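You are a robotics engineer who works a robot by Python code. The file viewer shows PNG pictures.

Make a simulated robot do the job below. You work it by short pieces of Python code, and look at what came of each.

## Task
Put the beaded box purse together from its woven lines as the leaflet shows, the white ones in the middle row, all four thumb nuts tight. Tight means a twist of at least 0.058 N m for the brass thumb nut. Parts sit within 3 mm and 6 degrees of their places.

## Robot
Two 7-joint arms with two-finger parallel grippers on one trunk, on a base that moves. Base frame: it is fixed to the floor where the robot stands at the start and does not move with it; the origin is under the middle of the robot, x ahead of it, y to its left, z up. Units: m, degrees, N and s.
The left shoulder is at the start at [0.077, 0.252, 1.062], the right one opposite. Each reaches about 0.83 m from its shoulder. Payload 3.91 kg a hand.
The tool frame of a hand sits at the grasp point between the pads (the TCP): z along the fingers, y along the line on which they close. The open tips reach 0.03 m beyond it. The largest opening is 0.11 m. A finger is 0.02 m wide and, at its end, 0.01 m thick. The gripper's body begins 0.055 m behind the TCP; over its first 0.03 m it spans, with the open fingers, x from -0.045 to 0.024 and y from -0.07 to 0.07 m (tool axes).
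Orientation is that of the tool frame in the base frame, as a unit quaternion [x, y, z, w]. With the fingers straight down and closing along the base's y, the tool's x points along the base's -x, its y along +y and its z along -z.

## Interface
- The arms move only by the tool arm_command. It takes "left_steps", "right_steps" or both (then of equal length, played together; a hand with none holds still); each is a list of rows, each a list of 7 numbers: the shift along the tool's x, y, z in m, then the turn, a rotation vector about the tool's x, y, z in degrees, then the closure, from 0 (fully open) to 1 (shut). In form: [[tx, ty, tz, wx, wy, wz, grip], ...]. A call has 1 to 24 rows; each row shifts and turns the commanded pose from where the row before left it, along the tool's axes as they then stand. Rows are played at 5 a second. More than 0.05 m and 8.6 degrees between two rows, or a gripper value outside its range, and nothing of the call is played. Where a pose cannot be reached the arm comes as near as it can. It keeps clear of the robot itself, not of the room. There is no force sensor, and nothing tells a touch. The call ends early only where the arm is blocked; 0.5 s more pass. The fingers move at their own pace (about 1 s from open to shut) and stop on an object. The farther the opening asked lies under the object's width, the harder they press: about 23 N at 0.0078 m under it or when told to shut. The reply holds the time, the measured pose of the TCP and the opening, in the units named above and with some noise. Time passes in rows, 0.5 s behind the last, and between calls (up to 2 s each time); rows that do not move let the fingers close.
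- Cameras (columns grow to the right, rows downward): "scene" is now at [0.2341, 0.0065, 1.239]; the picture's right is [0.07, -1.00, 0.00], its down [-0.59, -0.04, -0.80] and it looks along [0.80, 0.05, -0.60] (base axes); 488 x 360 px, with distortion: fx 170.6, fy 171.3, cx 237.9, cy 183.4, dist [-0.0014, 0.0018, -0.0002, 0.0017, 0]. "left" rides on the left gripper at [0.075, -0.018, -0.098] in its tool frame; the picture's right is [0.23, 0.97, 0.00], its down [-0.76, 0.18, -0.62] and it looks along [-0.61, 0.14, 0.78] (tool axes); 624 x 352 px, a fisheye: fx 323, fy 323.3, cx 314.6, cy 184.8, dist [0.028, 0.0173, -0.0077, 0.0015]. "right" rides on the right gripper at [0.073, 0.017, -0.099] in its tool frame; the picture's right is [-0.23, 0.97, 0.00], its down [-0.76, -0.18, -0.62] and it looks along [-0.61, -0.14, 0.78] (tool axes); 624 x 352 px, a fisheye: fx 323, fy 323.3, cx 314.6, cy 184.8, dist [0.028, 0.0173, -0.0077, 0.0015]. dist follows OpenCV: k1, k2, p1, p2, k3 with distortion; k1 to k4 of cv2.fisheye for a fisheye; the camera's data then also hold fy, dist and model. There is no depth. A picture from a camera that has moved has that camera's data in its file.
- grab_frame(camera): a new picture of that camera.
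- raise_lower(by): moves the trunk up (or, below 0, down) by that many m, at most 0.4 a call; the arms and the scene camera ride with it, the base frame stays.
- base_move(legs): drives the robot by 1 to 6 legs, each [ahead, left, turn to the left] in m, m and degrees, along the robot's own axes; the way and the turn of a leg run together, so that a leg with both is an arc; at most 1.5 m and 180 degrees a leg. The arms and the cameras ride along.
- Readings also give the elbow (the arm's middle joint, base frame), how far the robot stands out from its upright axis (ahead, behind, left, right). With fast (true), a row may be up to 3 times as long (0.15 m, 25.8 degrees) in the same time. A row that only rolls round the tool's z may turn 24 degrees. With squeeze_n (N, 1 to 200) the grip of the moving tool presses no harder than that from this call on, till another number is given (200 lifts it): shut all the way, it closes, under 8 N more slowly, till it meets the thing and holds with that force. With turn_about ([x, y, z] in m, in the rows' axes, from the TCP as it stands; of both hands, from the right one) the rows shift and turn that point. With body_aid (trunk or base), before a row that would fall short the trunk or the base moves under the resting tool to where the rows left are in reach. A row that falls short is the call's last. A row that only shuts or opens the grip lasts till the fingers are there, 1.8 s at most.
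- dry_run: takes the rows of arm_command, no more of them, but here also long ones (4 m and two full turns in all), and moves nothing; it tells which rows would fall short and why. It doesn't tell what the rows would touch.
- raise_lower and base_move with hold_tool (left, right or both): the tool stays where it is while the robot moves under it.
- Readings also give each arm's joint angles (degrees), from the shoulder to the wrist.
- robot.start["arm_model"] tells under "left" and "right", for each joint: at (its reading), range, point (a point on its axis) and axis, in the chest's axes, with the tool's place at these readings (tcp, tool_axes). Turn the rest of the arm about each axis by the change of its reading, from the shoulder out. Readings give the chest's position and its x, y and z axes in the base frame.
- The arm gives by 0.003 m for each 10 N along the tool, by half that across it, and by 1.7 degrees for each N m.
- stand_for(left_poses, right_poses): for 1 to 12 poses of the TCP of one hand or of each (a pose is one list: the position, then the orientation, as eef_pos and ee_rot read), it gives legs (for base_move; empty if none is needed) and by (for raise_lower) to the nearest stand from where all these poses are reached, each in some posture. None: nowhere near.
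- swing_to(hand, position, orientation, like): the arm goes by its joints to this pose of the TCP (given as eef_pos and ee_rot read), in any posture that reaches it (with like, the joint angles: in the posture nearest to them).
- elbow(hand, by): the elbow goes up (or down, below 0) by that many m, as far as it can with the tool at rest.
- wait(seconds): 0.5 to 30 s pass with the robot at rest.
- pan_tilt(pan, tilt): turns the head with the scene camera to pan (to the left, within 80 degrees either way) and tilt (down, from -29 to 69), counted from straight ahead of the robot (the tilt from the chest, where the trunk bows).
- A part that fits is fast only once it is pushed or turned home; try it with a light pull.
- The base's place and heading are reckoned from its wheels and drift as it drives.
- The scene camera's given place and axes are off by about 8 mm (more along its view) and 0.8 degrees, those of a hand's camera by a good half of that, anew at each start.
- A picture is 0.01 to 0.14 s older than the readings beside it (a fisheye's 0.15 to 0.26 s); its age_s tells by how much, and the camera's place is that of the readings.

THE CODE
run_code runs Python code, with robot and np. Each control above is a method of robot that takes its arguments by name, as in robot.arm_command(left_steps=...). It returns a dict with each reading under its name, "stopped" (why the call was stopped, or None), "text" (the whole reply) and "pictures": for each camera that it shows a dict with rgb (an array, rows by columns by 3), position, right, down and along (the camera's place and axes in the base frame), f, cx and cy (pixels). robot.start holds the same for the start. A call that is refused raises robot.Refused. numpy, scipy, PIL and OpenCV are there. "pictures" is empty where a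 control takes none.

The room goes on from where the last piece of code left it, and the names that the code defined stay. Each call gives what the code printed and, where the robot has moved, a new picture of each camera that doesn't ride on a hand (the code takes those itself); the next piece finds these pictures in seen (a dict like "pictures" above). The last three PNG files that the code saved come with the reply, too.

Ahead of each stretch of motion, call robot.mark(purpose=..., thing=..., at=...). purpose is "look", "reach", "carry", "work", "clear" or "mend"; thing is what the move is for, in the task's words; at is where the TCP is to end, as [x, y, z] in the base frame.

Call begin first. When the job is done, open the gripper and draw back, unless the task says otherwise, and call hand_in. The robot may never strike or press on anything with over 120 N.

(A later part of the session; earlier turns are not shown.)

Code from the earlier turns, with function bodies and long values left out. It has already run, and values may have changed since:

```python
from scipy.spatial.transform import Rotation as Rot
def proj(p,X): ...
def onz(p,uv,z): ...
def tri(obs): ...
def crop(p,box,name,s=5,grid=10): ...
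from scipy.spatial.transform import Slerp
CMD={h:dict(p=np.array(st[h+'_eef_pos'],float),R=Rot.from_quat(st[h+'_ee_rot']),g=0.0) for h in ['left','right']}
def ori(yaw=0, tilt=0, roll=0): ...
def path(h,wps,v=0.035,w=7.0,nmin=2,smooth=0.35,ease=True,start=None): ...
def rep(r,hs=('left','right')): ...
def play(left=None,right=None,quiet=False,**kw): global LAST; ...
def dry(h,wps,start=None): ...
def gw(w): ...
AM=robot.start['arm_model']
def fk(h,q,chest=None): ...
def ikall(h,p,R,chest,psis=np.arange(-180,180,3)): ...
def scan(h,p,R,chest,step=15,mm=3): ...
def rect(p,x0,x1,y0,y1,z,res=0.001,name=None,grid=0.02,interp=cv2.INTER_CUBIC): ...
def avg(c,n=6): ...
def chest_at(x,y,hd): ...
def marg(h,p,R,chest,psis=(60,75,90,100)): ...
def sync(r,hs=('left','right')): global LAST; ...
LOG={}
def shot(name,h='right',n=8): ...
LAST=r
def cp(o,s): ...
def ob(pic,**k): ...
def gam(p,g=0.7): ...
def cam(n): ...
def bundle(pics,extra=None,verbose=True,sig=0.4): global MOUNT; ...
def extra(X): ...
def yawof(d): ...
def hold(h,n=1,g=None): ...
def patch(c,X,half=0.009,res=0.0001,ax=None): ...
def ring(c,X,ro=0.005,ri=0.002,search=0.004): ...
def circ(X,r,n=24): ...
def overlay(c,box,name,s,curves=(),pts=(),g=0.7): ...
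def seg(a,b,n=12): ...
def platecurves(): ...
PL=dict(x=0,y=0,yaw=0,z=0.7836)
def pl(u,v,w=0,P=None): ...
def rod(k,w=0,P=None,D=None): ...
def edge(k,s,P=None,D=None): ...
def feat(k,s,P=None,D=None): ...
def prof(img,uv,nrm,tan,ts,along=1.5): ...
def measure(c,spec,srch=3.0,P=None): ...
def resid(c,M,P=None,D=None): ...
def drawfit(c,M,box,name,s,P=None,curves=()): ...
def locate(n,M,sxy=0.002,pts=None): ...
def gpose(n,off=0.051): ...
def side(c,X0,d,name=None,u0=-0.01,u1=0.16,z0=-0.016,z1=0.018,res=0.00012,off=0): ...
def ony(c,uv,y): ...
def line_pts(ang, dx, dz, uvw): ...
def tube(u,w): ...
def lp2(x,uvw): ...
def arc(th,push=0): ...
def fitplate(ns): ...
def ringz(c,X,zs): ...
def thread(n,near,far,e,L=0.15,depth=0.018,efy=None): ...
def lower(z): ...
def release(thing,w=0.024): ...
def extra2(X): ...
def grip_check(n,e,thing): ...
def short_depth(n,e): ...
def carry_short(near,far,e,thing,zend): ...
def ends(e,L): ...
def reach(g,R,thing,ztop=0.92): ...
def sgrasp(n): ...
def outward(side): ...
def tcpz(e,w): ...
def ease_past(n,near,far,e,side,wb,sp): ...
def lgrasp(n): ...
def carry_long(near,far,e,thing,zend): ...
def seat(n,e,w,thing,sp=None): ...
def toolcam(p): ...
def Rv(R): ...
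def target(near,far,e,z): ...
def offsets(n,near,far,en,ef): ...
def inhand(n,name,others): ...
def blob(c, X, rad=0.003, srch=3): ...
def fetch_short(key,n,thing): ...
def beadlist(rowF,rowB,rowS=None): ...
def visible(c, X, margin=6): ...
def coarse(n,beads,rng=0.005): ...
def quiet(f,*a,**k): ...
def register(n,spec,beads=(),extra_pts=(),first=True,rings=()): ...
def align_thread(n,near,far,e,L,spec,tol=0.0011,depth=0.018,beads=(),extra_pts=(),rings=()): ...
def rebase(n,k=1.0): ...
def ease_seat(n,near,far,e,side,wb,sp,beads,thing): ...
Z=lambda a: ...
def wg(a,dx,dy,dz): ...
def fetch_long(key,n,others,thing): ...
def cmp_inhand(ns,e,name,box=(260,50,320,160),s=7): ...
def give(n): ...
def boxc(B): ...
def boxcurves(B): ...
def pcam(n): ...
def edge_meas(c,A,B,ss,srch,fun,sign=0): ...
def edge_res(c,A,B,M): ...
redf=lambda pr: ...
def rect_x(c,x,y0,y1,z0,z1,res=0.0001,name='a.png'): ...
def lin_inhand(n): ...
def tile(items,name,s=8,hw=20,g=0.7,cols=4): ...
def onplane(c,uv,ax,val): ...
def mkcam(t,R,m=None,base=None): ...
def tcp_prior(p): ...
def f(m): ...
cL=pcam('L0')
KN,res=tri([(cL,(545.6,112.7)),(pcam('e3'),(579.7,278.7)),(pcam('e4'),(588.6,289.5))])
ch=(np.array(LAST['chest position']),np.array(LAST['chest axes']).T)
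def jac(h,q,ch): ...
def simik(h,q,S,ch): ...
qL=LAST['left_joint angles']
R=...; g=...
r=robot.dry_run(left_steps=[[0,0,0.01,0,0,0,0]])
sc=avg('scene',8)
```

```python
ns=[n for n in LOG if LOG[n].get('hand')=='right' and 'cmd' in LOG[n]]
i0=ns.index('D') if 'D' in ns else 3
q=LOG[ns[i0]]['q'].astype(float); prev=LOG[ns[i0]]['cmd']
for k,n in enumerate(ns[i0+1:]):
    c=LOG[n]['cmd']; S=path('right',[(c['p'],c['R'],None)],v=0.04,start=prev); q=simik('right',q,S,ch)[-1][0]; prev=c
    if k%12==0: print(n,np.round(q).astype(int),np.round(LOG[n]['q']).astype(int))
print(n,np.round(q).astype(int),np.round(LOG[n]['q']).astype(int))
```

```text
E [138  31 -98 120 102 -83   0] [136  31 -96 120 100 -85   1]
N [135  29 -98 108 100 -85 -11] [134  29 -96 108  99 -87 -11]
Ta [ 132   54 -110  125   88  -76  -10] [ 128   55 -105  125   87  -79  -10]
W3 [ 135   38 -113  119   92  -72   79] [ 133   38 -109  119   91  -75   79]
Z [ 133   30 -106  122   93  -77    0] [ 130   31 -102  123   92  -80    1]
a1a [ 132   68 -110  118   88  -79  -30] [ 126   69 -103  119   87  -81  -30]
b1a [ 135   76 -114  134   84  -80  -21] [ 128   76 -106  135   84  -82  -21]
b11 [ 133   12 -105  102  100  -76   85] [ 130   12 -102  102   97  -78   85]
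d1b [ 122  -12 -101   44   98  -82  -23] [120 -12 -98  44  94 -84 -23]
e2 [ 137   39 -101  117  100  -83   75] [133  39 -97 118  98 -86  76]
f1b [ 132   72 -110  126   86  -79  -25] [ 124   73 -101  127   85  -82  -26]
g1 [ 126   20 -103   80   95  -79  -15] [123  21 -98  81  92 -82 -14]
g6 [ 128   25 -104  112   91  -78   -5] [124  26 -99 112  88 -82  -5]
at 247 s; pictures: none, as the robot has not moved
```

```python
rgL=np.array(AM['left']['range'])
def margin(q): return min((q-rgL[:,0]).min(),(rgL[:,1]-q).min())
res=[]
for phi in (-15,0,15,30):
  for tilt in (18,22,26):
    R=ori(phi,tilt); g=KN-R.apply([0,0,0.022]); pre=g-R.apply([0,0,0.06]); Rf=ori(phi+PL['yaw']-180,tilt); gf=pl(0,0,0.088)-Rf.apply([0,0,0.022])
    for ps,q,mg,el in ikall('left',pre,R,ch,np.array([20,30,40,135,150,165,180,-165])):
        if mg<8 or q[5]>0 or q[0]<0: continue
        mid=Slerp([0,1],Rot.concatenate([R,Rf]))
        S=path('left',[(g,None,None),(g+[-0.01,0,0.05],None,None),(gf+[0.03,0.03,0.045],mid(0.9),None),(gf+[0,0,0.03],Rf,None),(gf,None,None)],v=0.04,w=8,start=dict(p=pre,R=R,g=0))
        o=simik('left',q,S,ch); E=np.array([x[1] for x in o]); mgs=min(margin(x[0]) for x in o)
        sw=np.array([fk('left',np.array(qL)+(q-qL)*s_,ch)[2][3] for s_ in np.linspace(0,1,15)])
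        res.append((phi,tilt,ps,q,E[:,1].max(),E[:,2].min(),mgs,sw[:,1].max(),o[-1][0],o[-1][1]))
for x in res:
    if x[4]<0.345 and x[6]>3: print(x[:3],np.round(x[3]).astype(int),'ymax %.3f zmin %.3f margin %d swing ymax %.3f'%x[4:8],np.round(x[8]).astype(int),np.round(x[9],2))
```

```text
at 247 s; pictures: none, as the robot has not moved
```

```python
for x in res:
    print(x[:3],np.round(x[3]).astype(int),'ymax %.3f zmin %.3f margin %d swing ymax %.3f'%x[4:8],np.round(x[8]).astype(int),np.round(x[9],2))
```

```text
97   4 -15  54  22 -96 -13] ymax 0.318 zmin 0.845 margin -13 swing ymax 0.324 [  76  -12  -34  101   46 -125  -36] [0.43 0.21 0.85]
(-15, 22, np.int64(180)) [ 96  -2  -1  54   8 -97 -20] ymax 0.289 zmin 0.837 margin -20 swing ymax 0.316 [  71  -21  -26  101   30 -132  -48] [0.41 0.16 0.84]
(-15, 22, np.int64(-165)) [ 97  -9  12  54  -6 -98 -27] ymax 0.262 zmin 0.843 margin -24 swing ymax 0.316 [  66  -31  -18  101   11 -136  -63] [0.38 0.1  0.84]
(-15, 26, np.int64(135)) [100  19 -42  61  49 -85   1] ymax 0.386 zmin 0.900 margin 11 swing ymax 0.388 [  91    6  -53  102   72 -101  -23] [0.46 0.31 0.9 ]
(-15, 26, np.int64(150)) [ 96  13 -28  61  36 -91  -5] ymax 0.356 zmin 0.864 margin 0 swing ymax 0.360 [  82   -1  -42  102   62 -112  -28] [0.44 0.27 0.86]
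(-15, 26, np.int64(165)) [ 93   6 -14  61  23 -94 -12] ymax 0.324 zmin 0.840 margin -10 swing ymax 0.329 [  75  -10  -33  102   49 -122  -36] [0.42 0.22 0.84]
(-15, 26, np.int64(180)) [ 92  -2  -1  61  10 -97 -20] ymax 0.291 zmin 0.832 margin -18 swing ymax 0.316 [  70  -20  -24  102   33 -130  -47] [0.4  0.16 0.83]
(-15, 26, np.int64(-165)) [ 93  -9  12  61  -4 -97 -28] ymax 0.259 zmin 0.839 margin -23 swing ymax 0.316 [  66  -30  -17  102   15 -135  -62] [0.38 0.11 0.84]
(0, 18, np.int64(135)) [106  11 -44  48  44 -90  13] ymax 0.363 zmin 0.905 margin 4 swing ymax 0.348 [  92    3  -54  104   64 -108   -6] [0.47 0.29 0.91]
(0, 18, np.int64(150)) [103   7 -30  48  30 -94   8] ymax 0.329 zmin 0.868 margin -6 swing ymax 0.328 [  83   -4  -45  104   53 -118  -13] [0.45 0.25 0.87]
(0, 18, np.int64(165)) [101   1 -16  48  16 -97   2] ymax 0.301 zmin 0.844 margin -15 swing ymax 0.316 [  76  -13  -36  104   38 -127  -23] [0.42 0.2  0.84]
(0, 18, np.int64(180)) [100  -5  -2  48   1 -98  -4] ymax 0.276 zmin 0.835 margin -21 swing ymax 0.316 [  70  -22  -28  104   21 -133  -36] [0.4  0.15 0.84]
(0, 18, np.int64(-165)) [100 -11  12  48 -13 -97 -11] ymax 0.255 zmin 0.841 margin -23 swing ymax 0.316 [  65  -32  -21  104    2 -135  -52] [0.38 0.1  0.84]
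(0, 22, np.int64(135)) [103  14 -43  57  43 -89  16] ymax 0.373 zmin 0.899 margin 7 swing ymax 0.365 [  91    5  -54  106   65 -104   -6] [0.46 0.31 0.9 ]
(0, 22, np.int64(150)) [ 99   9 -29  57  29 -94  10] ymax 0.337 zmin 0.861 margin -3 swing ymax 0.339 [  82   -2  -44  106   54 -115  -13] [0.44 0.26 0.86]
(0, 22, np.int64(165)) [ 96   2 -16  57  16 -97   3] ymax 0.307 zmin 0.837 margin -12 swing ymax 0.318 [  74  -11  -35  106   41 -124  -23] [0.42 0.21 0.84]
(0, 22, np.int64(180)) [ 95  -4  -2  57   2 -98  -4] ymax 0.276 zmin 0.828 margin -19 swing ymax 0.316 [  68  -21  -27  106   24 -131  -36] [0.4  0.15 0.83]
(0, 22, np.int64(-165)) [ 95 -11  11  57 -12 -97 -12] ymax 0.249 zmin 0.835 margin -21 swing ymax 0.316 [  63  -31  -20  106    6 -134  -51] [0.37 0.1  0.84]
(0, 26, np.int64(135)) [ 99  17 -43  64  41 -88  18] ymax 0.382 zmin 0.892 margin 11 swing ymax 0.378 [  89    7  -53  107   65 -100   -7] [0.46 0.32 0.89]
(0, 26, np.int64(150)) [ 95  11 -29  64  29 -92  12] ymax 0.345 zmin 0.854 margin 0 swing ymax 0.348 [  80   -1  -43  107   55 -111  -13] [0.44 0.27 0.85]
(0, 26, np.int64(165)) [ 92   3 -15  64  16 -95   4] ymax 0.311 zmin 0.830 margin -9 swing ymax 0.321 [  73  -10  -34  107   43 -121  -23] [0.42 0.22 0.83]
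(0, 26, np.int64(180)) [ 91  -4  -3  64   2 -97  -4] ymax 0.276 zmin 0.822 margin -16 swing ymax 0.316 [  67  -20  -26  107   27 -128  -35] [0.39 0.16 0.82]
(0, 26, np.int64(-165)) [ 91 -12  10  64 -11 -96 -13] ymax 0.245 zmin 0.830 margin -20 swing ymax 0.316 [  62  -31  -19  107    9 -132  -51] [0.37 0.1  0.83]
(15, 18, np.int64(135)) [107   9 -45  47  39 -92  29] ymax 0.356 zmin 0.901 margin 2 swing ymax 0.336 [  91    3  -55  106   59 -109   10] [0.47 0.29 0.9 ]
(15, 18, np.int64(150)) [103   4 -30  47  25 -95  23] ymax 0.322 zmin 0.863 margin -7 swing ymax 0.320 [  82   -5  -46  106   47 -119    1] [0.44 0.25 0.86]
(15, 18, np.int64(165)) [101  -1 -16  47  11 -97  18] ymax 0.289 zmin 0.838 margin -15 swing ymax 0.316 [  74  -13  -37  106   33 -127  -10] [0.42 0.2  0.84]
(15, 18, np.int64(180)) [100  -7  -3  47  -4 -97  11] ymax 0.267 zmin 0.830 margin -20 swing ymax 0.316 [  68  -23  -30  106   16 -132  -24] [0.39 0.14 0.83]
(15, 18, np.int64(-165)) [100 -12  11  47 -18 -96   5] ymax 0.247 zmin 0.836 margin -21 swing ymax 0.316 [  62  -33  -23  106   -4 -133  -40] [0.37 0.09 0.84]
(15, 22, np.int64(135)) [103  12 -44  56  37 -92  32] ymax 0.365 zmin 0.894 margin 6 swing ymax 0.350 [  90    5  -55  109   59 -105    9] [0.46 0.3  0.89]
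(15, 22, np.int64(150)) [ 99   6 -30  56  23 -95  26] ymax 0.328 zmin 0.855 margin -4 swing ymax 0.327 [  81   -3  -45  109   48 -116    1] [0.44 0.26 0.86]
(15, 22, np.int64(165)) [ 96   0 -17  56   9 -97  19] ymax 0.293 zmin 0.830 margin -12 swing ymax 0.316 [  73  -12  -37  109   34 -124  -10] [0.41 0.2  0.83]
(15, 22, np.int64(180)) [ 95  -7  -3  56  -5 -98  11] ymax 0.265 zmin 0.822 margin -17 swing ymax 0.316 [  66  -22  -29  109   18 -129  -24] [0.39 0.15 0.82]
(15, 22, np.int64(-165)) [ 96 -13  10  56 -19 -96   4] ymax 0.239 zmin 0.830 margin -19 swing ymax 0.316 [  60  -32  -23  109   -1 -131  -40] [0.36 0.09 0.83]
(15, 26, np.int64(135)) [100  14 -44  63  34 -91  35] ymax 0.372 zmin 0.887 margin 9 swing ymax 0.360 [  88    7  -54  112   58 -102    9] [0.45 0.31 0.89]
(15, 26, np.int64(150)) [ 95   8 -30  63  21 -95  27] ymax 0.333 zmin 0.847 margin 0 swing ymax 0.332 [  79   -1  -45  112   48 -112    1] [0.43 0.27 0.85]
(15, 26, np.int64(165)) [ 92   1 -17  63   8 -97  19] ymax 0.296 zmin 0.822 margin -9 swing ymax 0.316 [  71  -10  -36  112   35 -121  -10] [0.41 0.21 0.82]
(15, 26, np.int64(180)) [ 91  -7  -4  63  -6 -97  11] ymax 0.263 zmin 0.814 margin -15 swing ymax 0.316 [  64  -20  -29  112   20 -127  -24] [0.38 0.15 0.81]
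(15, 26, np.int64(-165)) [ 91 -14   9  63 -19 -95   3] ymax 0.233 zmin 0.823 margin -17 swing ymax 0.316 [  59  -31  -22  112    2 -129  -40] [0.35 0.09 0.82]
(30, 18, np.int64(135)) [109   5 -45  43  35 -93  43] ymax 0.347 zmin 0.899 margin 0 swing ymax 0.321 [  91    2  -56  108   54 -111   25] [0.47 0.28 0.9 ]
(30, 18, np.int64(150)) [105   1 -31  43  20 -96  38] ymax 0.311 zmin 0.860 margin -9 swing ymax 0.316 [  81   -6  -47  108   42 -120   15] [0.44 0.24 0.86]
(30, 18, np.int64(165)) [103  -3 -17  43   6 -97  33] ymax 0.279 zmin 0.835 margin -16 swing ymax 0.316 [  73  -14  -39  108   27 -127    3] [0.42 0.19 0.84]
(30, 18, np.int64(180)) [102  -8  -3  43  -9 -97  27] ymax 0.259 zmin 0.826 margin -19 swing ymax 0.316 [  66  -23  -32  108   10 -131  -12] [0.39 0.14 0.83]
(30, 18, np.int64(-165)) [103 -14  11  43 -23 -95  22] ymax 0.242 zmin 0.833 margin -19 swing ymax 0.316 [  60  -33  -26  108  -10 -131  -29] [0.36 0.08 0.83]
(30, 22, np.int64(135)) [105   8 -45  51  32 -94  46] ymax 0.353 zmin 0.892 margin 3 swing ymax 0.329 [  89    4  -56  111   53 -108   25] [0.46 0.29 0.89]
(30, 22, np.int64(150)) [101   3 -31  51  18 -96  40] ymax 0.316 zmin 0.852 margin -6 swing ymax 0.317 [  80   -4  -47  111   41 -117   15] [0.44 0.25 0.85]
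(30, 22, np.int64(165)) [ 98  -3 -18  51   3 -98  34] ymax 0.280 zmin 0.827 margin -13 swing ymax 0.316 [  72  -13  -39  111   27 -125    3] [0.41 0.2  0.83]
(30, 22, np.int64(180)) [ 97  -9  -4  51 -11 -97  27] ymax 0.255 zmin 0.818 margin -17 swing ymax 0.316 [  64  -22  -32  111   10 -129  -12] [0.38 0.14 0.82]
(30, 26, np.int64(135)) [102   9 -45  58  28 -94  49] ymax 0.359 zmin 0.884 margin 6 swing ymax 0.337 [  88    5  -56  114   51 -105   25] [0.45 0.3  0.88]
(30, 26, np.int64(150)) [ 97   4 -32  58  15 -97  42] ymax 0.319 zmin 0.843 margin -3 swing ymax 0.319 [  78   -2  -47  114   40 -114   15] [0.43 0.26 0.84]
(30, 26, np.int64(165)) [ 94  -2 -18  58   1 -98  34] ymax 0.281 zmin 0.818 margin -10 swing ymax 0.316 [  70  -11  -39  114   27 -121    3] [0.4  0.2  0.82]
(30, 26, np.int64(180)) [ 93  -9  -5  58 -13 -97  27] ymax 0.252 zmin 0.809 margin -14 swing ymax 0.316 [  62  -21  -32  114   11 -126  -12] [0.37 0.15 0.81]
at 247 s; pictures: none, as the robot has not moved
```

```python
c=pcam('g3'); print(onz(c,np.array([(402,124.5),(481,128),(530,131),(535,127.5),(561,130),(600,133)],float),0.0))
print('scene',onz(sc,np.array([(170,261),(166,296),(175,257),(180,222)],float),0.0))
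print('table left edge',onz(cL,np.array([(503,143),(560,148),(620,154.5)],float),0.780))
res=[]
for phi in (0,15,30):
  for tilt in (15,18,22):
    R=ori(phi,tilt); g=KN-R.apply([0,0,0.022]); pre=g+[-0.005,0,0.06]; Rf=ori(phi+PL['yaw']-180,tilt); gf=pl(0,0,0.088)-Rf.apply([0,0,0.022])
    for ps,q,mg,el in ikall('left',pre,R,ch,np.array([40,45,50,55,60,125,130,135,140,145])):
        if mg<5 or q[5]>0 or q[0]<0: continue
        mid=Slerp([0,1],Rot.concatenate([R,Rf]))
        for nm,via in (('str',[(gf+[0.03,0.03,0.045],mid(0.9),None)]),('arc',[(np.array([0.80,0.19,0.935]),mid(0.1),None),(np.array([0.74,0.07,0.94]),mid(0.3),None),(gf+[0.04,0.0,0.045],mid(0.9),None)])):
            S=path('left',[(g,None,None),(g+[-0.005,0,0.06],None,None)]+via+[(gf+[0,0,0.03],Rf,None),(gf,None,None)],v=0.04,w=8,start=dict(p=pre,R=R,g=0))
            o=simik('left',q,S,ch); E=np.array([x[1] for x in o]); mgs=min(margin(x[0]) for x in o)
            sw=np.array([fk('left',np.array(qL)+(q-qL)*s_,ch)[2][3] for s_ in np.linspace(0,1,15)])
            res.append((phi,tilt,int(ps),nm,q,E[:,1].max(),E[:,2].min(),mgs,sw[:,1].max(),o[-1][0],o[-1][1]))
for x in sorted(res,key=lambda x:max(x[5],x[8])):
    if x[7]>2 and max(x[5],x[8])<0.345: print(x[:4],np.round(x[4]).astype(int),'ymax %.3f zmin %.3f margin %d swing ymax %.3f'%x[5:9],np.round(x[9]).astype(int),np.round(x[10],2))
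```

```text
, 18, 40, 'arc') [ 137    5 -140   39  130  -59   29] ymax 0.318 zmin 1.094 margin 6 swing ymax 0.317 [ 156    4 -123  106  115  -38   13] [0.46 0.3  1.23]
(30, 18, 130, 'arc') [113   4 -50  34  40 -89  41] ymax 0.319 zmin 0.913 margin 4 swing ymax 0.317 [  94    4  -59  108   57 -108   27] [0.47 0.3  0.91]
(30, 22, 45, 'arc') [ 137    6 -135   43  115  -60   52] ymax 0.319 zmin 1.097 margin 11 swing ymax 0.319 [ 155    5 -121  111   98  -38   43] [0.46 0.3  1.23]
(30, 15, 60, 'arc') [ 129    2 -120   23  110  -73   40] ymax 0.322 zmin 1.044 margin 8 swing ymax 0.316 [ 145    7 -110  106   99  -56   37] [0.48 0.32 1.18]
(15, 15, 50, 'arc') [ 132    4 -130   30  123  -67   25] ymax 0.322 zmin 1.068 margin 16 swing ymax 0.316 [ 151    6 -117  104  110  -48   15] [0.47 0.31 1.21]
(30, 22, 135, 'arc') [108   6 -45  43  32 -90  43] ymax 0.321 zmin 0.890 margin 3 swing ymax 0.322 [  89    3  -56  111   52 -108   25] [0.46 0.29 0.89]
(30, 18, 55, 'arc') [ 132    5 -125   34  111  -68   47] ymax 0.324 zmin 1.072 margin 18 swing ymax 0.316 [ 148    7 -114  108   98  -50   39] [0.47 0.32 1.2 ]
(15, 15, 130, 'arc') [114   4 -50  30  45 -87  23] ymax 0.324 zmin 0.920 margin 4 swing ymax 0.317 [  95    3  -59  104   63 -108   12] [0.48 0.29 0.92]
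(0, 15, 45, 'arc') [ 134    5 -135   31  132  -65    7] ymax 0.324 zmin 1.073 margin 11 swing ymax 0.316 [ 152    5 -120  102  120  -46   -8] [0.47 0.3  1.21]
(30, 18, 125, 'arc') [114   5 -55  34  44 -87  42] ymax 0.325 zmin 0.929 margin 7 swing ymax 0.318 [  97    5  -62  108   61 -104   29] [0.48 0.31 0.93]
(15, 18, 45, 'arc') [ 136    6 -135   39  124  -61   30] ymax 0.325 zmin 1.090 margin 11 swing ymax 0.322 [ 153    6 -120  106  111  -42   15] [0.46 0.31 1.22]
(0, 15, 135, 'arc') [113   5 -45  31  45 -87   7] ymax 0.326 zmin 0.909 margin 2 swing ymax 0.319 [  93    1  -55  102   64 -111   -6] [0.47 0.28 0.91]
(30, 22, 50, 'arc') [ 136    7 -130   43  110  -62   53] ymax 0.327 zmin 1.092 margin 15 swing ymax 0.324 [ 152    7 -118  111   95  -42   43] [0.47 0.32 1.21]
(15, 18, 135, 'arc') [110   6 -45  39  39 -89  26] ymax 0.327 zmin 0.900 margin 3 swing ymax 0.324 [  91    3  -55  106   59 -109    9] [0.47 0.29 0.9 ]
(0, 18, 40, 'arc') [ 138    7 -140   40  135  -57   10] ymax 0.328 zmin 1.096 margin 6 swing ymax 0.327 [ 154    5 -122  104  123  -40  -10] [0.46 0.3  1.22]
(15, 15, 55, 'arc') [ 132    5 -125   30  118  -69   26] ymax 0.328 zmin 1.065 margin 19 swing ymax 0.316 [ 148    7 -113  104  107  -52   17] [0.48 0.32 1.19]
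(30, 22, 130, 'arc') [109   7 -50  43  36 -89  45] ymax 0.328 zmin 0.905 margin 6 swing ymax 0.325 [  92    5  -59  111   55 -105   27] [0.47 0.31 0.91]
(30, 15, 40, 'str') [ 132    0 -139   23  130  -70   38] ymax 0.328 zmin 1.044 margin 7 swing ymax 0.316 [ 159    0 -124  106  115  -40   31] [0.45 0.27 1.25]
(30, 18, 60, 'arc') [ 131    6 -120   34  106  -69   47] ymax 0.329 zmin 1.069 margin 22 swing ymax 0.316 [ 145    9 -110  108   95  -54   40] [0.48 0.33 1.18]
(15, 15, 125, 'arc') [115   5 -55  30  50 -86  24] ymax 0.330 zmin 0.936 margin 8 swing ymax 0.318 [  98    5  -62  104   66 -104   13] [0.48 0.31 0.94]
(15, 22, 40, 'arc') [ 140    8 -140   48  124  -53   35] ymax 0.329 zmin 1.111 margin 6 swing ymax 0.330 [ 156    6 -123  109  110  -34   16] [0.46 0.31 1.23]
(0, 15, 50, 'arc') [ 133    6 -130   31  127  -66    8] ymax 0.330 zmin 1.070 margin 16 swing ymax 0.318 [ 149    6 -116  102  116  -49   -6] [0.47 0.31 1.2 ]
(15, 22, 140, 'arc') [105   8 -40  48  32 -89  27] ymax 0.330 zmin 0.878 margin 3 swing ymax 0.331 [  86    2  -51  109   55 -109    7] [0.45 0.29 0.88]
(15, 18, 50, 'arc') [ 135    8 -130   39  119  -62   31] ymax 0.332 zmin 1.086 margin 16 swing ymax 0.327 [ 150    7 -117  106  107  -45   17] [0.47 0.32 1.2 ]
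(0, 15, 130, 'arc') [114   6 -50  31  49 -86   8] ymax 0.332 zmin 0.924 margin 5 swing ymax 0.321 [  96    3  -58  102   67 -107   -4] [0.48 0.3  0.92]
(30, 22, 55, 'arc') [ 134    8 -125   43  105  -64   54] ymax 0.333 zmin 1.086 margin 18 swing ymax 0.329 [ 148    9 -114  111   92  -47   44] [0.47 0.33 1.19]
(30, 18, 40, 'str') [ 136    2 -139   34  126  -64   44] ymax 0.333 zmin 1.083 margin 7 swing ymax 0.316 [ 159    1 -125  108  110  -37   35] [0.45 0.28 1.25]
(15, 18, 130, 'arc') [111   8 -50  39  44 -88  27] ymax 0.334 zmin 0.915 margin 7 swing ymax 0.327 [  94    5  -58  106   62 -106   12] [0.47 0.3  0.92]
(15, 15, 60, 'arc') [ 130    6 -120   30  113  -70   27] ymax 0.334 zmin 1.062 margin 22 swing ymax 0.316 [ 144    8 -110  104  103  -55   18] [0.48 0.32 1.17]
(30, 22, 125, 'arc') [111   8 -55  43  41 -88  46] ymax 0.334 zmin 0.922 margin 8 swing ymax 0.329 [  96    7  -62  111   59 -101   30] [0.47 0.32 0.92]
(0, 18, 45, 'arc') [ 137    8 -135   40  130  -59   12] ymax 0.335 zmin 1.092 margin 10 swing ymax 0.332 [ 151    7 -119  104  118  -43   -7] [0.47 0.31 1.21]
(0, 15, 55, 'arc') [ 132    7 -125   31  122  -67    9] ymax 0.336 zmin 1.067 margin 19 swing ymax 0.321 [ 146    8 -113  102  112  -52   -4] [0.48 0.32 1.19]
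(15, 22, 45, 'arc') [ 139    9 -135   48  119  -55   36] ymax 0.336 zmin 1.106 margin 11 swing ymax 0.337 [ 153    8 -120  109  106  -38   18] [0.46 0.32 1.22]
(0, 18, 135, 'arc') [110   8 -45  40  44 -87  10] ymax 0.337 zmin 0.905 margin 4 swing ymax 0.332 [  92    3  -54  104   64 -108   -6] [0.47 0.29 0.9 ]
(15, 22, 135, 'arc') [107   9 -45  48  37 -88  29] ymax 0.337 zmin 0.893 margin 6 swing ymax 0.337 [  89    5  -54  109   58 -106    9] [0.46 0.3  0.89]
(15, 15, 40, 'str') [ 134    3 -140   30  133  -65   24] ymax 0.338 zmin 1.073 margin 6 swing ymax 0.316 [ 158    2 -124  104  120  -40   10] [0.46 0.28 1.24]
(15, 18, 55, 'arc') [ 134    9 -125   39  114  -64   32] ymax 0.338 zmin 1.081 margin 19 swing ymax 0.331 [ 147    9 -113  106  104  -49   18] [0.47 0.33 1.19]
(0, 15, 125, 'arc') [115   7 -55  31  54 -85   9] ymax 0.339 zmin 0.940 margin 9 swing ymax 0.323 [  99    5  -62  102   70 -103   -3] [0.48 0.31 0.94]
(30, 22, 60, 'arc') [ 133    9 -120   43  100  -65   54] ymax 0.339 zmin 1.080 margin 21 swing ymax 0.333 [ 144   11 -110  111   89  -51   44] [0.48 0.34 1.18]
(30, 22, 40, 'str') [ 138    5 -139   43  120  -58   51] ymax 0.339 zmin 1.102 margin 6 swing ymax 0.316 [ 160    3 -125  111  103  -33   41] [0.45 0.29 1.25]
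(30, 15, 45, 'str') [ 131    0 -134   23  125  -71   39] ymax 0.339 zmin 1.044 margin 8 swing ymax 0.316 [ 156    2 -121  106  111  -44   33] [0.46 0.28 1.23]
(15, 18, 125, 'arc') [112   9 -55  39  48 -86  28] ymax 0.340 zmin 0.932 margin 10 swing ymax 0.331 [  97    7  -62  106   66 -102   13] [0.48 0.31 0.93]
(0, 18, 50, 'arc') [ 135    9 -130   40  124  -60   13] ymax 0.342 zmin 1.088 margin 15 swing ymax 0.337 [ 149    8 -116  104  114  -46   -5] [0.47 0.32 1.2 ]
(0, 15, 60, 'arc') [ 131    7 -120   31  117  -68   10] ymax 0.342 zmin 1.064 margin 22 swing ymax 0.324 [ 143    9 -110  102  108  -56   -2] [0.48 0.33 1.17]
(0, 22, 40, 'arc') [ 140   10 -141   48  131  -50   15] ymax 0.341 zmin 1.113 margin 5 swing ymax 0.342 [ 153    8 -122  106  120  -37   -9] [0.46 0.32 1.22]
(0, 22, 140, 'arc') [105  10 -39  48  38 -88  11] ymax 0.342 zmin 0.884 margin 4 swing ymax 0.342 [  87    3  -50  106   61 -108   -8] [0.46 0.29 0.88]
(15, 22, 50, 'arc') [ 137   10 -130   48  114  -56   37] ymax 0.343 zmin 1.100 margin 15 swing ymax 0.343 [ 150   10 -117  109  103  -41   20] [0.47 0.33 1.2 ]
(15, 18, 60, 'arc') [ 132    9 -120   39  109  -65   32] ymax 0.344 zmin 1.076 margin 22 swing ymax 0.334 [ 144   10 -110  106  101  -53   19] [0.48 0.33 1.17]
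(0, 18, 130, 'arc') [111   9 -49  40  49 -86  11] ymax 0.344 zmin 0.920 margin 8 swing ymax 0.337 [  95    5  -58  104   67 -104   -4] [0.47 0.31 0.92]
(0, 15, 40, 'str') [ 135    4 -140   31  137  -64    6] ymax 0.345 zmin 1.076 margin 6 swing ymax 0.316 [ 156    2 -124  102  126  -42  -11] [0.46 0.29 1.23]
(15, 22, 130, 'arc') [108  10 -50  48  41 -87  30] ymax 0.345 zmin 0.908 margin 10 swing ymax 0.343 [  93    7  -58  109   62 -102   11] [0.47 0.31 0.91]
at 247 s; pictures: none, as the robot has not moved
```

```python
crop(gam(LOG['R1'],0.8),(220,135,365,230),'a.png',9)
crop(gam(LOG['f9'],0.8),(0,245,95,345),'b.png',9)
for n in LOG:
    if LOG[n].get('hand')!='right': continue
    c=pcam(n); X=[[0.765,-0.39,0.79],[0.765,-0.245,0.79],[0.765,-0.32,0.865],[0.815,-0.39,0.79],[0.815,-0.245,0.79],[0.815,-0.32,0.865]]
    v=[int(visible(c,np.array(x),2)) for x in X]
    if sum(v)>=2 and np.linalg.norm(c['position']-np.mean(X,0))<0.4: print(n,np.round(LOG[n]['tcp'],3),v,np.round(proj(c,X).mean(0)))
```

```text
a10 [ 0.636 -0.27   0.826] [0, 1, 0, 0, 1, 0] [  8. 147.]
a1a [ 0.636 -0.27   0.826] [0, 1, 0, 0, 1, 0] [  8. 147.]
a1b [ 0.636 -0.27   0.826] [0, 1, 0, 0, 1, 0] [  8. 147.]
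a1c [ 0.636 -0.27   0.844] [0, 1, 0, 0, 1, 0] [ 28. 130.]
a2+ [ 0.6   -0.087  0.898] [1, 1, 0, 0, 0, 0] [120. 278.]
b1a [ 0.56  -0.27   0.825] [0, 1, 0, 0, 1, 0] [-40. 176.]
b1b [ 0.561 -0.27   0.826] [0, 1, 0, 0, 1, 0] [-39. 175.]
b1c [ 0.561 -0.27   0.842] [0, 1, 0, 0, 1, 0] [-24. 159.]
e1c [ 0.639 -0.169  0.841] [0, 1, 0, 0, 1, 0] [-48. -22.]
e4 [ 0.606 -0.079  0.899] [1, 1, 0, 0, 0, 0] [105. 274.]
f10 [ 0.599 -0.271  0.824] [0, 1, 0, 0, 1, 0] [-20. 164.]
f1a [ 0.599 -0.271  0.824] [0, 1, 0, 0, 1, 0] [-20. 164.]
f1b [ 0.599 -0.271  0.824] [0, 1, 0, 0, 1, 0] [-20. 164.]
f1c [ 0.599 -0.27   0.843] [0, 1, 0, 0, 1, 0] [ -2. 148.]
at 247 s; pictures: a.png, b.png
```

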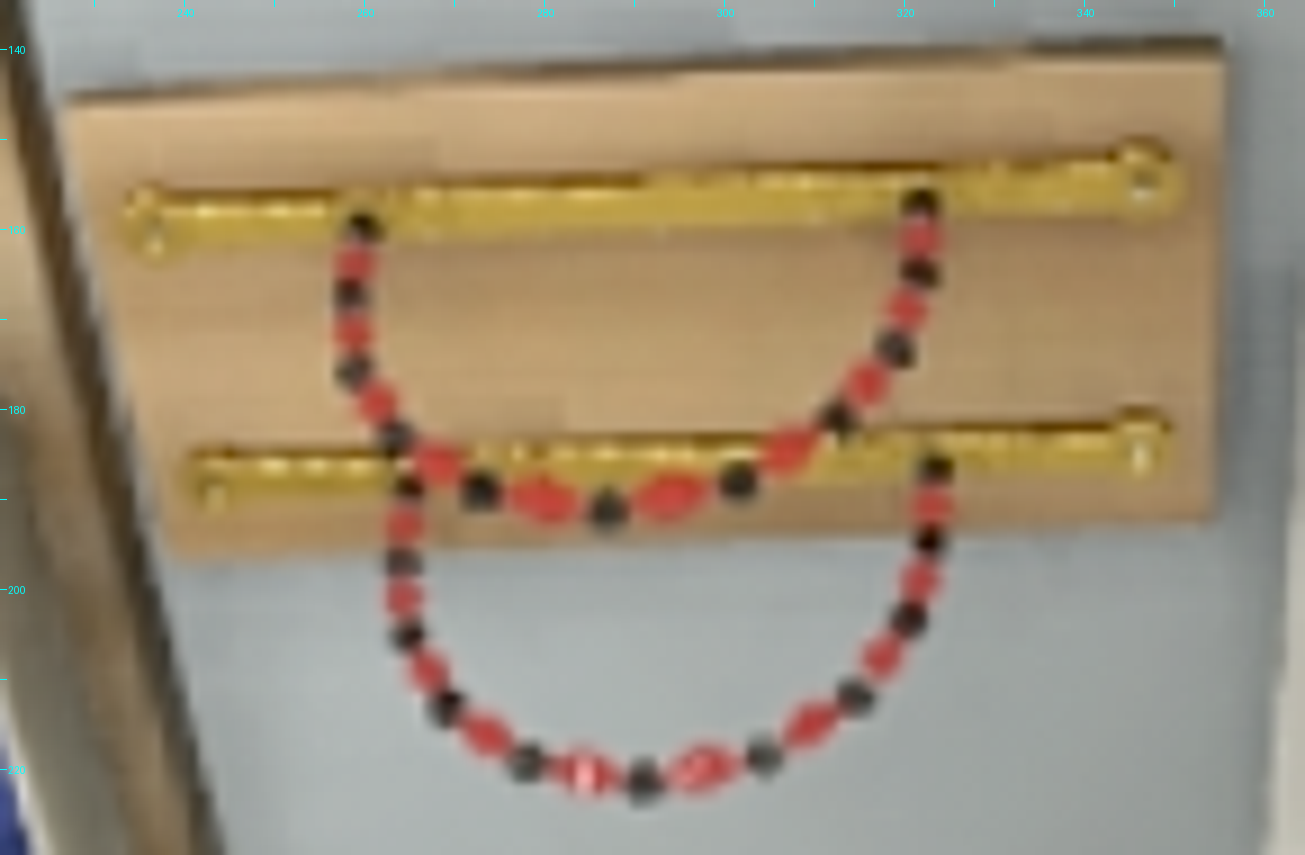

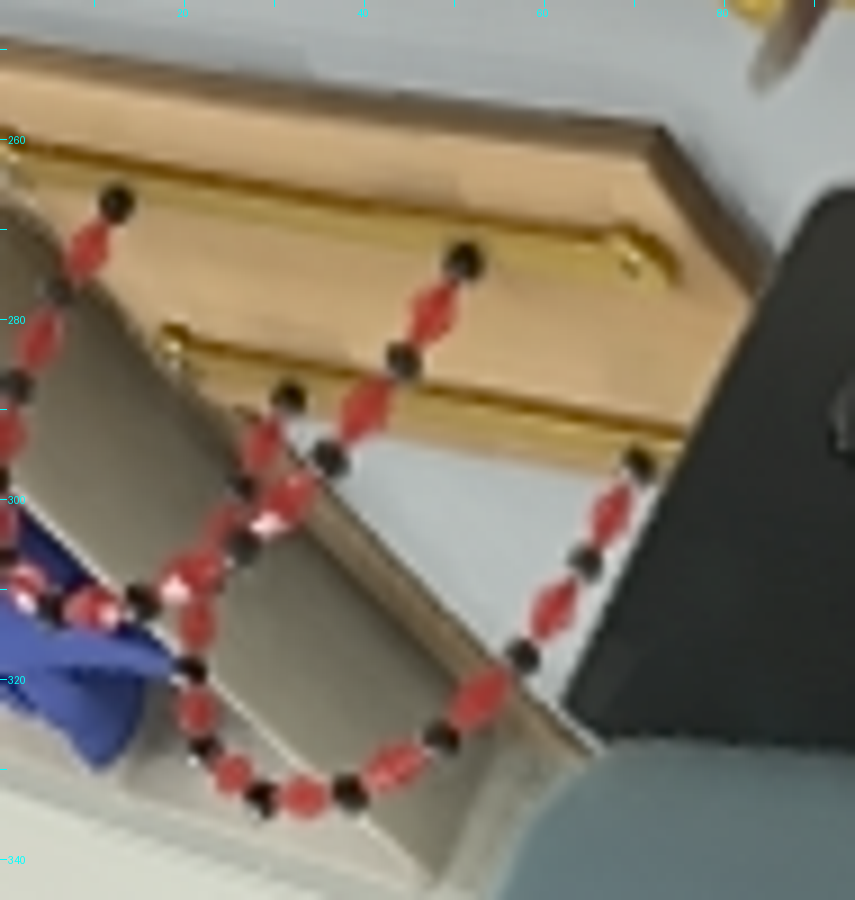

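```python
A_=lambda X,Y:(220+X/9-0.5,135+Y/9-0.5); B_=lambda X,Y:(X/9-0.5,245+Y/9-0.5)
fR1=[(363,226),(350,293),(353,371),(395,436),(481,490),(606,509),(738,482),(838,418),(896,349),(918,273),(921,202)]
bR1=[(408,487),(403,561),(407,635),(446,707),(526,762),(643,781),(763,757),(855,696),(909,619),(930,540),(936,468)]
ff9={0:(116,203),1:(58,292),2:(14,385),5:(45,607),6:(143,602),7:(241,545),8:(330,458),9:(403,360),10:(464,262)}
bf9={0:(289,397),1:(243,485),3:(189,667),4:(204,747),5:(262,798),6:(350,792),7:(441,738),8:(522,657),9:(586,563),10:(638,465)}
c1,c2=pcam('R1'),pcam('f9')
for nm,a,b in (('front',fR1,ff9),('back',bR1,bf9)):
    for k in b:
        X,res=tri([(c1,A_(*a[k])),(c2,B_(*b[k]))]); print(nm,k,X,res)
print(tri([(c1,A_(1143,178)),(c2,B_(640,258))])); print(tri([(c1,A_(213,478)),(c2,B_(178,350))]))
for z in (0.786,0.788,0.79):
    P=onz(c1,np.array([A_(153,222),A_(1143,178),A_(213,478),A_(1141,440)]),z); print(z,P[:,:2].ravel(),np.linalg.norm(P[0]-P[1]),np.linalg.norm(P[2]-P[3]))
c=pcam('g3'); print(onz(c,np.array([(402,124.5),(481,128),(530,131),(535,127.5),(561,130),(600,133)],float),0.0))
print('table left edge',onz(cL,np.array([(503,143),(560,148),(620,154.5)],float),0.780))
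```

```text
front 0 [ 0.7748 -0.3522  0.7921] [array([0.2, 0.4]), array([-0.2, -0.4])]
front 1 [ 0.7744 -0.3515  0.8101] [array([0.2, 0.4]), array([-0.2, -0.4])]
front 2 [ 0.7755 -0.349   0.8272] [array([0.1, 0.1]), array([-0.1, -0.1])]
front 5 [ 0.7746 -0.3107  0.8608] [array([-0.1, -0.2]), array([0.1, 0.2])]
front 6 [ 0.776  -0.2936  0.8552] [array([0. , 0.1]), array([-0. , -0.1])]
front 7 [ 0.7758 -0.2804  0.8431] [array([0.1, 0.3]), array([-0.1, -0.3])]
front 8 [ 0.7761 -0.2726  0.8272] [array([0. , 0.1]), array([-0. , -0.1])]
front 9 [ 0.7759 -0.2692  0.8097] [array([0.1, 0.2]), array([-0.1, -0.2])]
front 10 [ 0.7756 -0.2683  0.792 ] [array([0.2, 0.4]), array([-0.2, -0.4])]
back 0 [ 0.8253 -0.3531  0.7917] [array([0.1, 0.3]), array([-0.1, -0.3])]
back 1 [ 0.8254 -0.3518  0.8097] [array([0.1, 0.1]), array([-0.1, -0.1])]
back 3 [ 0.8256 -0.3414  0.843 ] [array([0. , 0.1]), array([-0. , -0.1])]
back 4 [ 0.8254 -0.3284  0.8553] [array([0., 0.]), array([-0., -0.])]
back 5 [ 0.8256 -0.3111  0.8602] [array([0.1, 0.2]), array([-0.1, -0.2])]
back 6 [ 0.8263 -0.2943  0.8553] [array([0. , 0.1]), array([-0. , -0.1])]
back 7 [ 0.8262 -0.2812  0.8434] [array([0. , 0.1]), array([-0. , -0.1])]
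back 8 [ 0.826  -0.273   0.8275] [array([0.1, 0.2]), array([-0.1, -0.2])]
back 9 [ 0.8258 -0.2695  0.81  ] [array([0.2, 0.3]), array([-0.1, -0.3])]
back 10 [ 0.8255 -0.2684  0.7923] [array([0.1, 0.1]), array([-0.1, -0.1])]
(array([ 0.7759, -0.2351,  0.7873]), [array([0.1, 0.2]), array([-0.1, -0.2])])
(array([ 0.8244, -0.3862,  0.7878]), [array([0. , 0.1]), array([-0. , -0.1])])
0.786 [ 0.7751 -0.3866  0.7765 -0.2351  0.8257 -0.3869  0.8264 -0.2354] 0.15153386913460465 0.15148883831496718
0.788 [ 0.7738 -0.386   0.7752 -0.2353  0.8241 -0.3862  0.8249 -0.2356] 0.1507063251656997 0.15066154026457146
0.79 [ 0.7725 -0.3853  0.7739 -0.2354  0.8225 -0.3856  0.8233 -0.2357] 0.14987878119679468 0.14983424221417582
[[ 0.2831  0.4583  0.    ]
 [-0.0394  0.4662  0.    ]
 [-0.278   0.4707  0.    ]
 [-0.2979  0.4534  0.    ]
 [-0.4466  0.4579  0.    ]
 [-0.7047  0.4591  0.    ]]
table left edge [[1.0065 0.3915 0.78  ]
 [0.859  0.3927 0.78  ]
 [0.7264 0.3941 0.78  ]]
at 247 s; pictures: none, as the robot has not moved
```

```python
HD={'front':dict(c=np.array([0.7752,-0.3105,0.7875]),yaw=89.5),'back':dict(c=np.array([0.8254,-0.3109,0.7875]),yaw=89.7)}
ARCH=[(-0.042,0.0045),(-0.0411,0.0224),(-0.0382,0.0398),(-0.030,0.0557),(-0.017,0.0678),(0,0.0729),(0.017,0.0678),(0.030,0.0557),(0.0382,0.0398),(0.0411,0.0224),(0.042,0.0045)]
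def hpt(k,u,h):
    y=np.radians(HD[k]['yaw']); return HD[k]['c']+[u*np.cos(y),u*np.sin(y),h]
gH=hpt('front',-0.033,0.050); RH=ori(HD['front']['yaw'])
c0=CMD['right']['p'].copy(); mid=Slerp([0,1],Rot.concatenate([CMD['right']['R'],RH]))
a=np.array([c0[0],c0[1],0.905]); b=np.array([gH[0],gH[1],0.905]); u=(b-a)/np.linalg.norm(b-a)
wps=[(a,None,None),(a+u*0.03+[0,0,0.022],mid(0.1),None),(b-u*0.035+[0,0,0.022],mid(0.9),gw(0.022)),(b,RH,None),(gH+[0,0,0.02],None,None),(gH,None,None)]
dry('right',wps)
robot.mark(purpose='reach',thing='first handle',at=gH.tolist())
r=play(right=path('right',wps,v=0.032,w=8,smooth=0.25)); p=shot('h0'); give('h0')
overlay(pcam('h0'),(0,0,624,352),'a.png',2,[circ(hpt('front',-0.075,0),0.005),circ(hpt('back',-0.075,0),0.005)],[hpt(k,*x) for x in ARCH for k in HD],g=0.7)
SC_h0=avg('scene',10); crop(gam(SC_h0,0.6),(200,145,290,215),'b.png',11)
```

```text
every row is in reach
right pos [ 0.7712 -0.3422  0.8384] err mm [-3.7  1.3  0.9] deg [-0.24  0.24  0.34] w 0.0216 q [122.9, 59.4, -96.2, 82.3, 91.0, -84.5, -57.1]
t 251.4 stopped None chest [0.2017, -0.0013, 1.0705]
h0 d(tool) [-1.3  3.2 -0.8] rot(tool) [-0.23  0.26 -0.33]
scene pos sd mm [0. 0. 0.] img sd 0.7075360591224361
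at 251 s; pictures: scene, a.png, b.png
```

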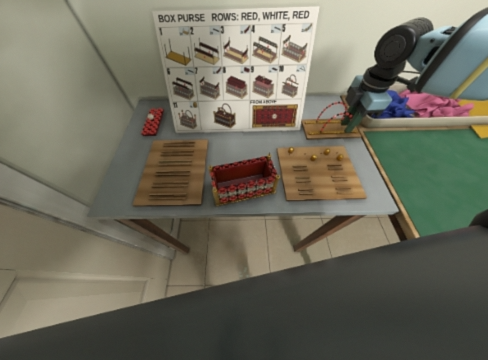

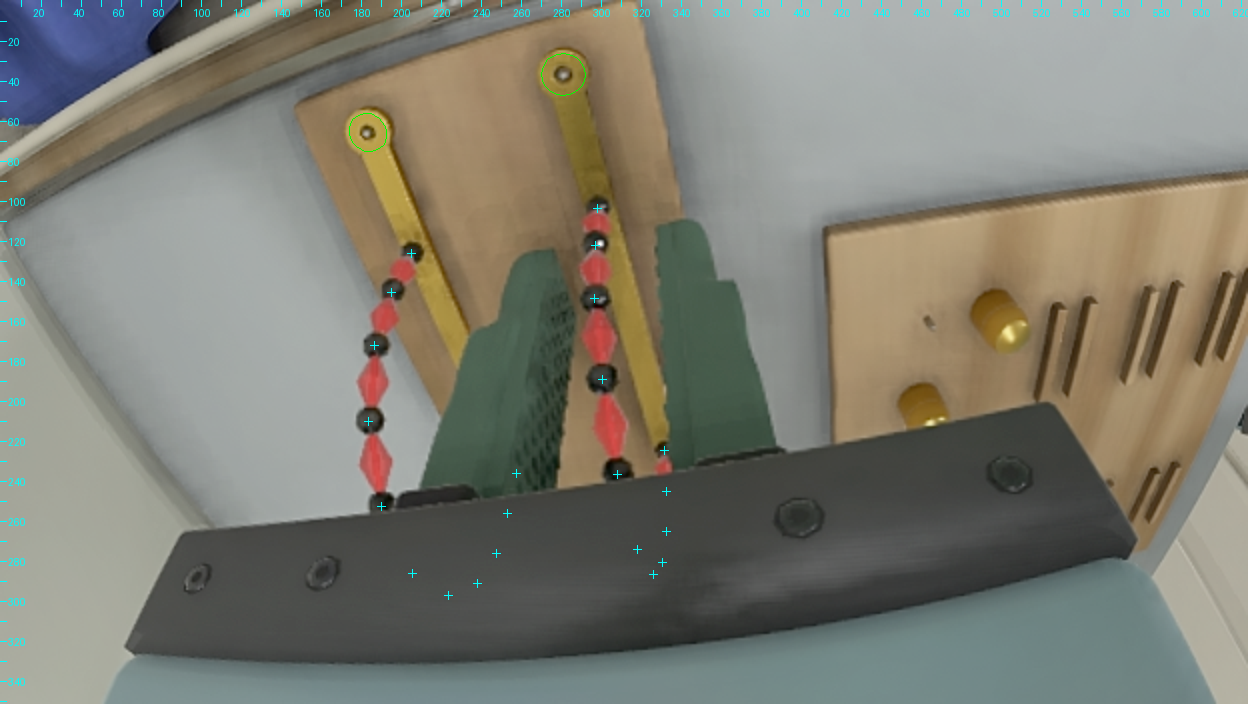

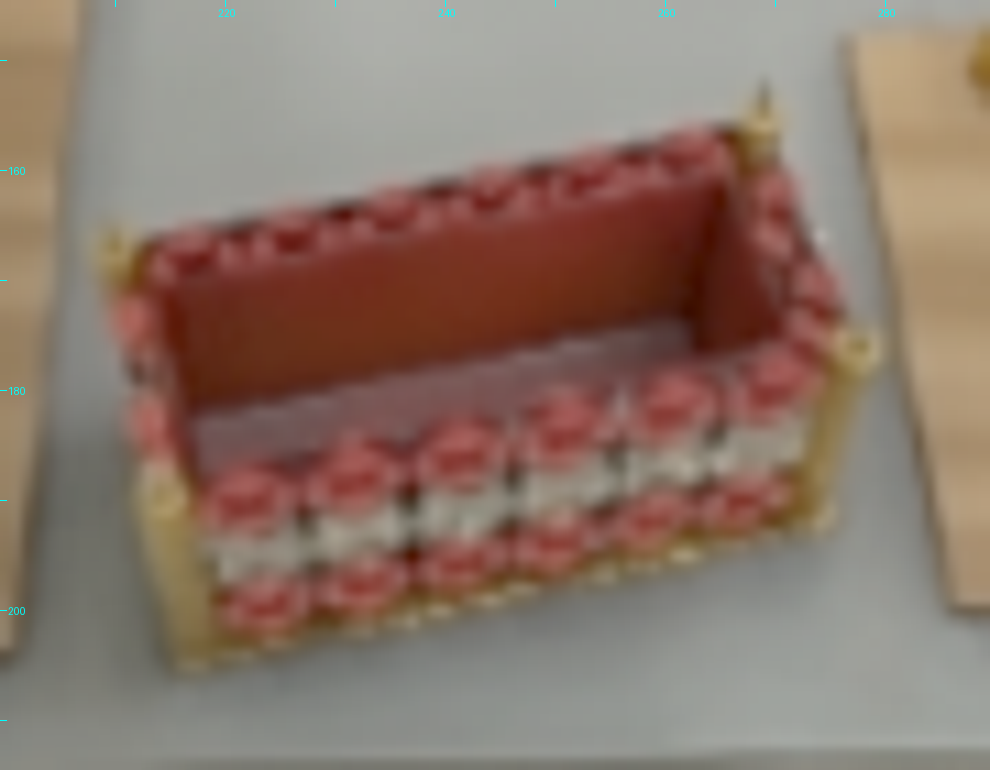

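```python
PHI,TL=15,18
RK=ori(PHI,TL); gK=KN-RK.apply([0,0,0.021]); pre=gK+[-0.015,0,0.10]
ch=(np.array(LAST['chest position']),np.array(LAST['chest axes']).T); qL=np.array(LAST['left_joint angles'])
sol=[x for x in ikall('left',pre,RK,ch,np.array([132])) if x[2]>3 and x[1][5]<0 and x[1][0]>0]; print(sol); qpre=sol[0][1]
HP=np.array([(x,y,z) for x in (-0.01,0.01) for y in (-0.07,0.07) for z in (0.03,)]+[(x,y,-0.055) for x in (-0.045,0.024) for y in (-0.07,0.07)]+[(0.095,-0.018,-0.098)])
def leafgap(P):
    n=np.array([-np.cos(np.radians(37)),0,np.sin(np.radians(37))]); d=(P-[0.80,0,0.78])@n; dy=np.maximum(P[:,1]-0.22,0); return np.where(d>0,np.hypot(d,dy),dy).min()
for s_ in np.linspace(0,1,11):
    t,R,pts=fk('left',qL+(qpre-qL)*s_,ch); P=t+HP@R.T; print(round(s_,1),np.round(t,3),'elbow',np.round(pts[3],3),'leaflet gap %.3f'%leafgap(P),'ymax %.3f xmax %.3f'%(P[:,1].max(),P[:,0].max()))
print('leaflet corners',tri([(cL,(568,64.5)),(SC_h0,(175.3,132))]),tri([(cL,(430.5,123)),(SC_h0,(152.5,11))]))
```

```text
[(np.int64(132), array([112.5441,   8.9617, -47.1975,  44.1348,  42.8985, -93.5683,  28.0275]), np.float64(21.43173687257905), array([0.4964, 0.3359, 1.023 ]))]
0.0 [0.703 0.067 1.355] elbow [0.42  0.316 1.278] leaflet gap 0.382 ymax 0.157 xmax 0.755
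0.1 [0.732 0.088 1.332] elbow [0.437 0.319 1.256] leaflet gap 0.346 ymax 0.179 xmax 0.784
0.2 [0.76  0.11  1.303] elbow [0.451 0.322 1.234] leaflet gap 0.309 ymax 0.201 xmax 0.812
0.3 [0.786 0.133 1.27 ] elbow [0.464 0.325 1.21 ] leaflet gap 0.271 ymax 0.224 xmax 0.837
0.4 [0.808 0.157 1.232] elbow [0.475 0.328 1.185] leaflet gap 0.233 ymax 0.247 xmax 0.860
0.5 [0.827 0.182 1.189] elbow [0.484 0.33  1.159] leaflet gap 0.190 ymax 0.270 xmax 0.878
0.6 [0.842 0.206 1.142] elbow [0.491 0.332 1.132] leaflet gap 0.147 ymax 0.292 xmax 0.892
0.7 [0.852 0.23  1.092] elbow [0.496 0.333 1.105] leaflet gap 0.106 ymax 0.314 xmax 0.900
0.8 [0.856 0.254 1.039] elbow [0.498 0.334 1.078] leaflet gap 0.069 ymax 0.335 xmax 0.901
0.9 [0.854 0.277 0.984] elbow [0.498 0.335 1.051] leaflet gap 0.036 ymax 0.354 xmax 0.895
1.0 [0.845 0.298 0.927] elbow [0.496 0.336 1.023] leaflet gap 0.017 ymax 0.373 xmax 0.888
leaflet corners (array([0.8127, 0.2128, 0.7757]), [array([-0.3, -0.9]), array([-0.5,  0. ])]) (array([0.9544, 0.2053, 1.045 ]), [array([-0.1, -0.4]), array([-0.3, -0. ])])
at 251 s; pictures: none, as the robot has not moved
```

```python
pre=gK+[-0.02,-0.005,0.135]
sol=[x for x in ikall('left',pre,RK,ch,np.array([132])) if x[2]>3 and x[1][5]<0 and x[1][0]>0]; print(sol); qpre=sol[0][1]
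robot.mark(purpose='reach',thing='lid',at=gK.tolist())
r=robot.swing_to(hand='left',position=pre.tolist(),orientation=RK.as_quat().tolist(),like=[float(x) for x in qpre]); LAST=r
CMD['left']=dict(p=pre.copy(),R=RK,g=0.0); rep(r); print(r['left_elbow']); print(r['text'][:300])
p=shot('l1','left'); cL1=pcam('l1')
overlay(cL1,(0,0,624,352),'a.png',2,[],[KN],g=0.7)
rect(gam(cL1,0.7),0.78,0.95,0.25,0.35,0.787,res=0.0002,name='b.png')
```

```text
[(np.int64(132), array([115.4578,   8.7881, -46.8184,  45.0619,  43.7621, -97.1332,  28.6478]), np.float64(17.86681928309359), array([0.4981, 0.3353, 1.0401]))]
left pos [0.841  0.2924 0.9631] err mm [ 0.8 -0.9  1.5] deg [-0.14 -0.01 -0.12] w 0.1101 q [114.8, 8.7, -46.0, 45.0, 43.1, -97.0, 28.2]
right pos [ 0.7726 -0.3414  0.839 ] err mm [-2.3  2.1  1.5] deg [-0.08  0.08  0.34] w 0.0216 q [122.3, 59.4, -96.1, 82.4, 90.8, -84.3, -57.1]
t 253.8 stopped None chest [0.2021, -0.0016, 1.0747]
[0.4979, 0.3354, 1.0413]
time: 253.8
left_eef_pos: [0.841, 0.2924, 0.9631]
left_ee_rot: [-0.128, 0.979, 0.019, 0.155]
left_width: 0.1101
left_joint angles: [114.8, 8.7, -46.0, 45.0, 43.1, -97.0, 28.2]
left_elbow: [0.4979, 0.3354, 1.0413]
right_eef_pos: [0.7726, -0.3414, 0.839]
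right_ee_rot: [-0.706, 0.708, 0.0, -0.001]
righ
at 254 s; pictures: scene, a.png, b.png
```

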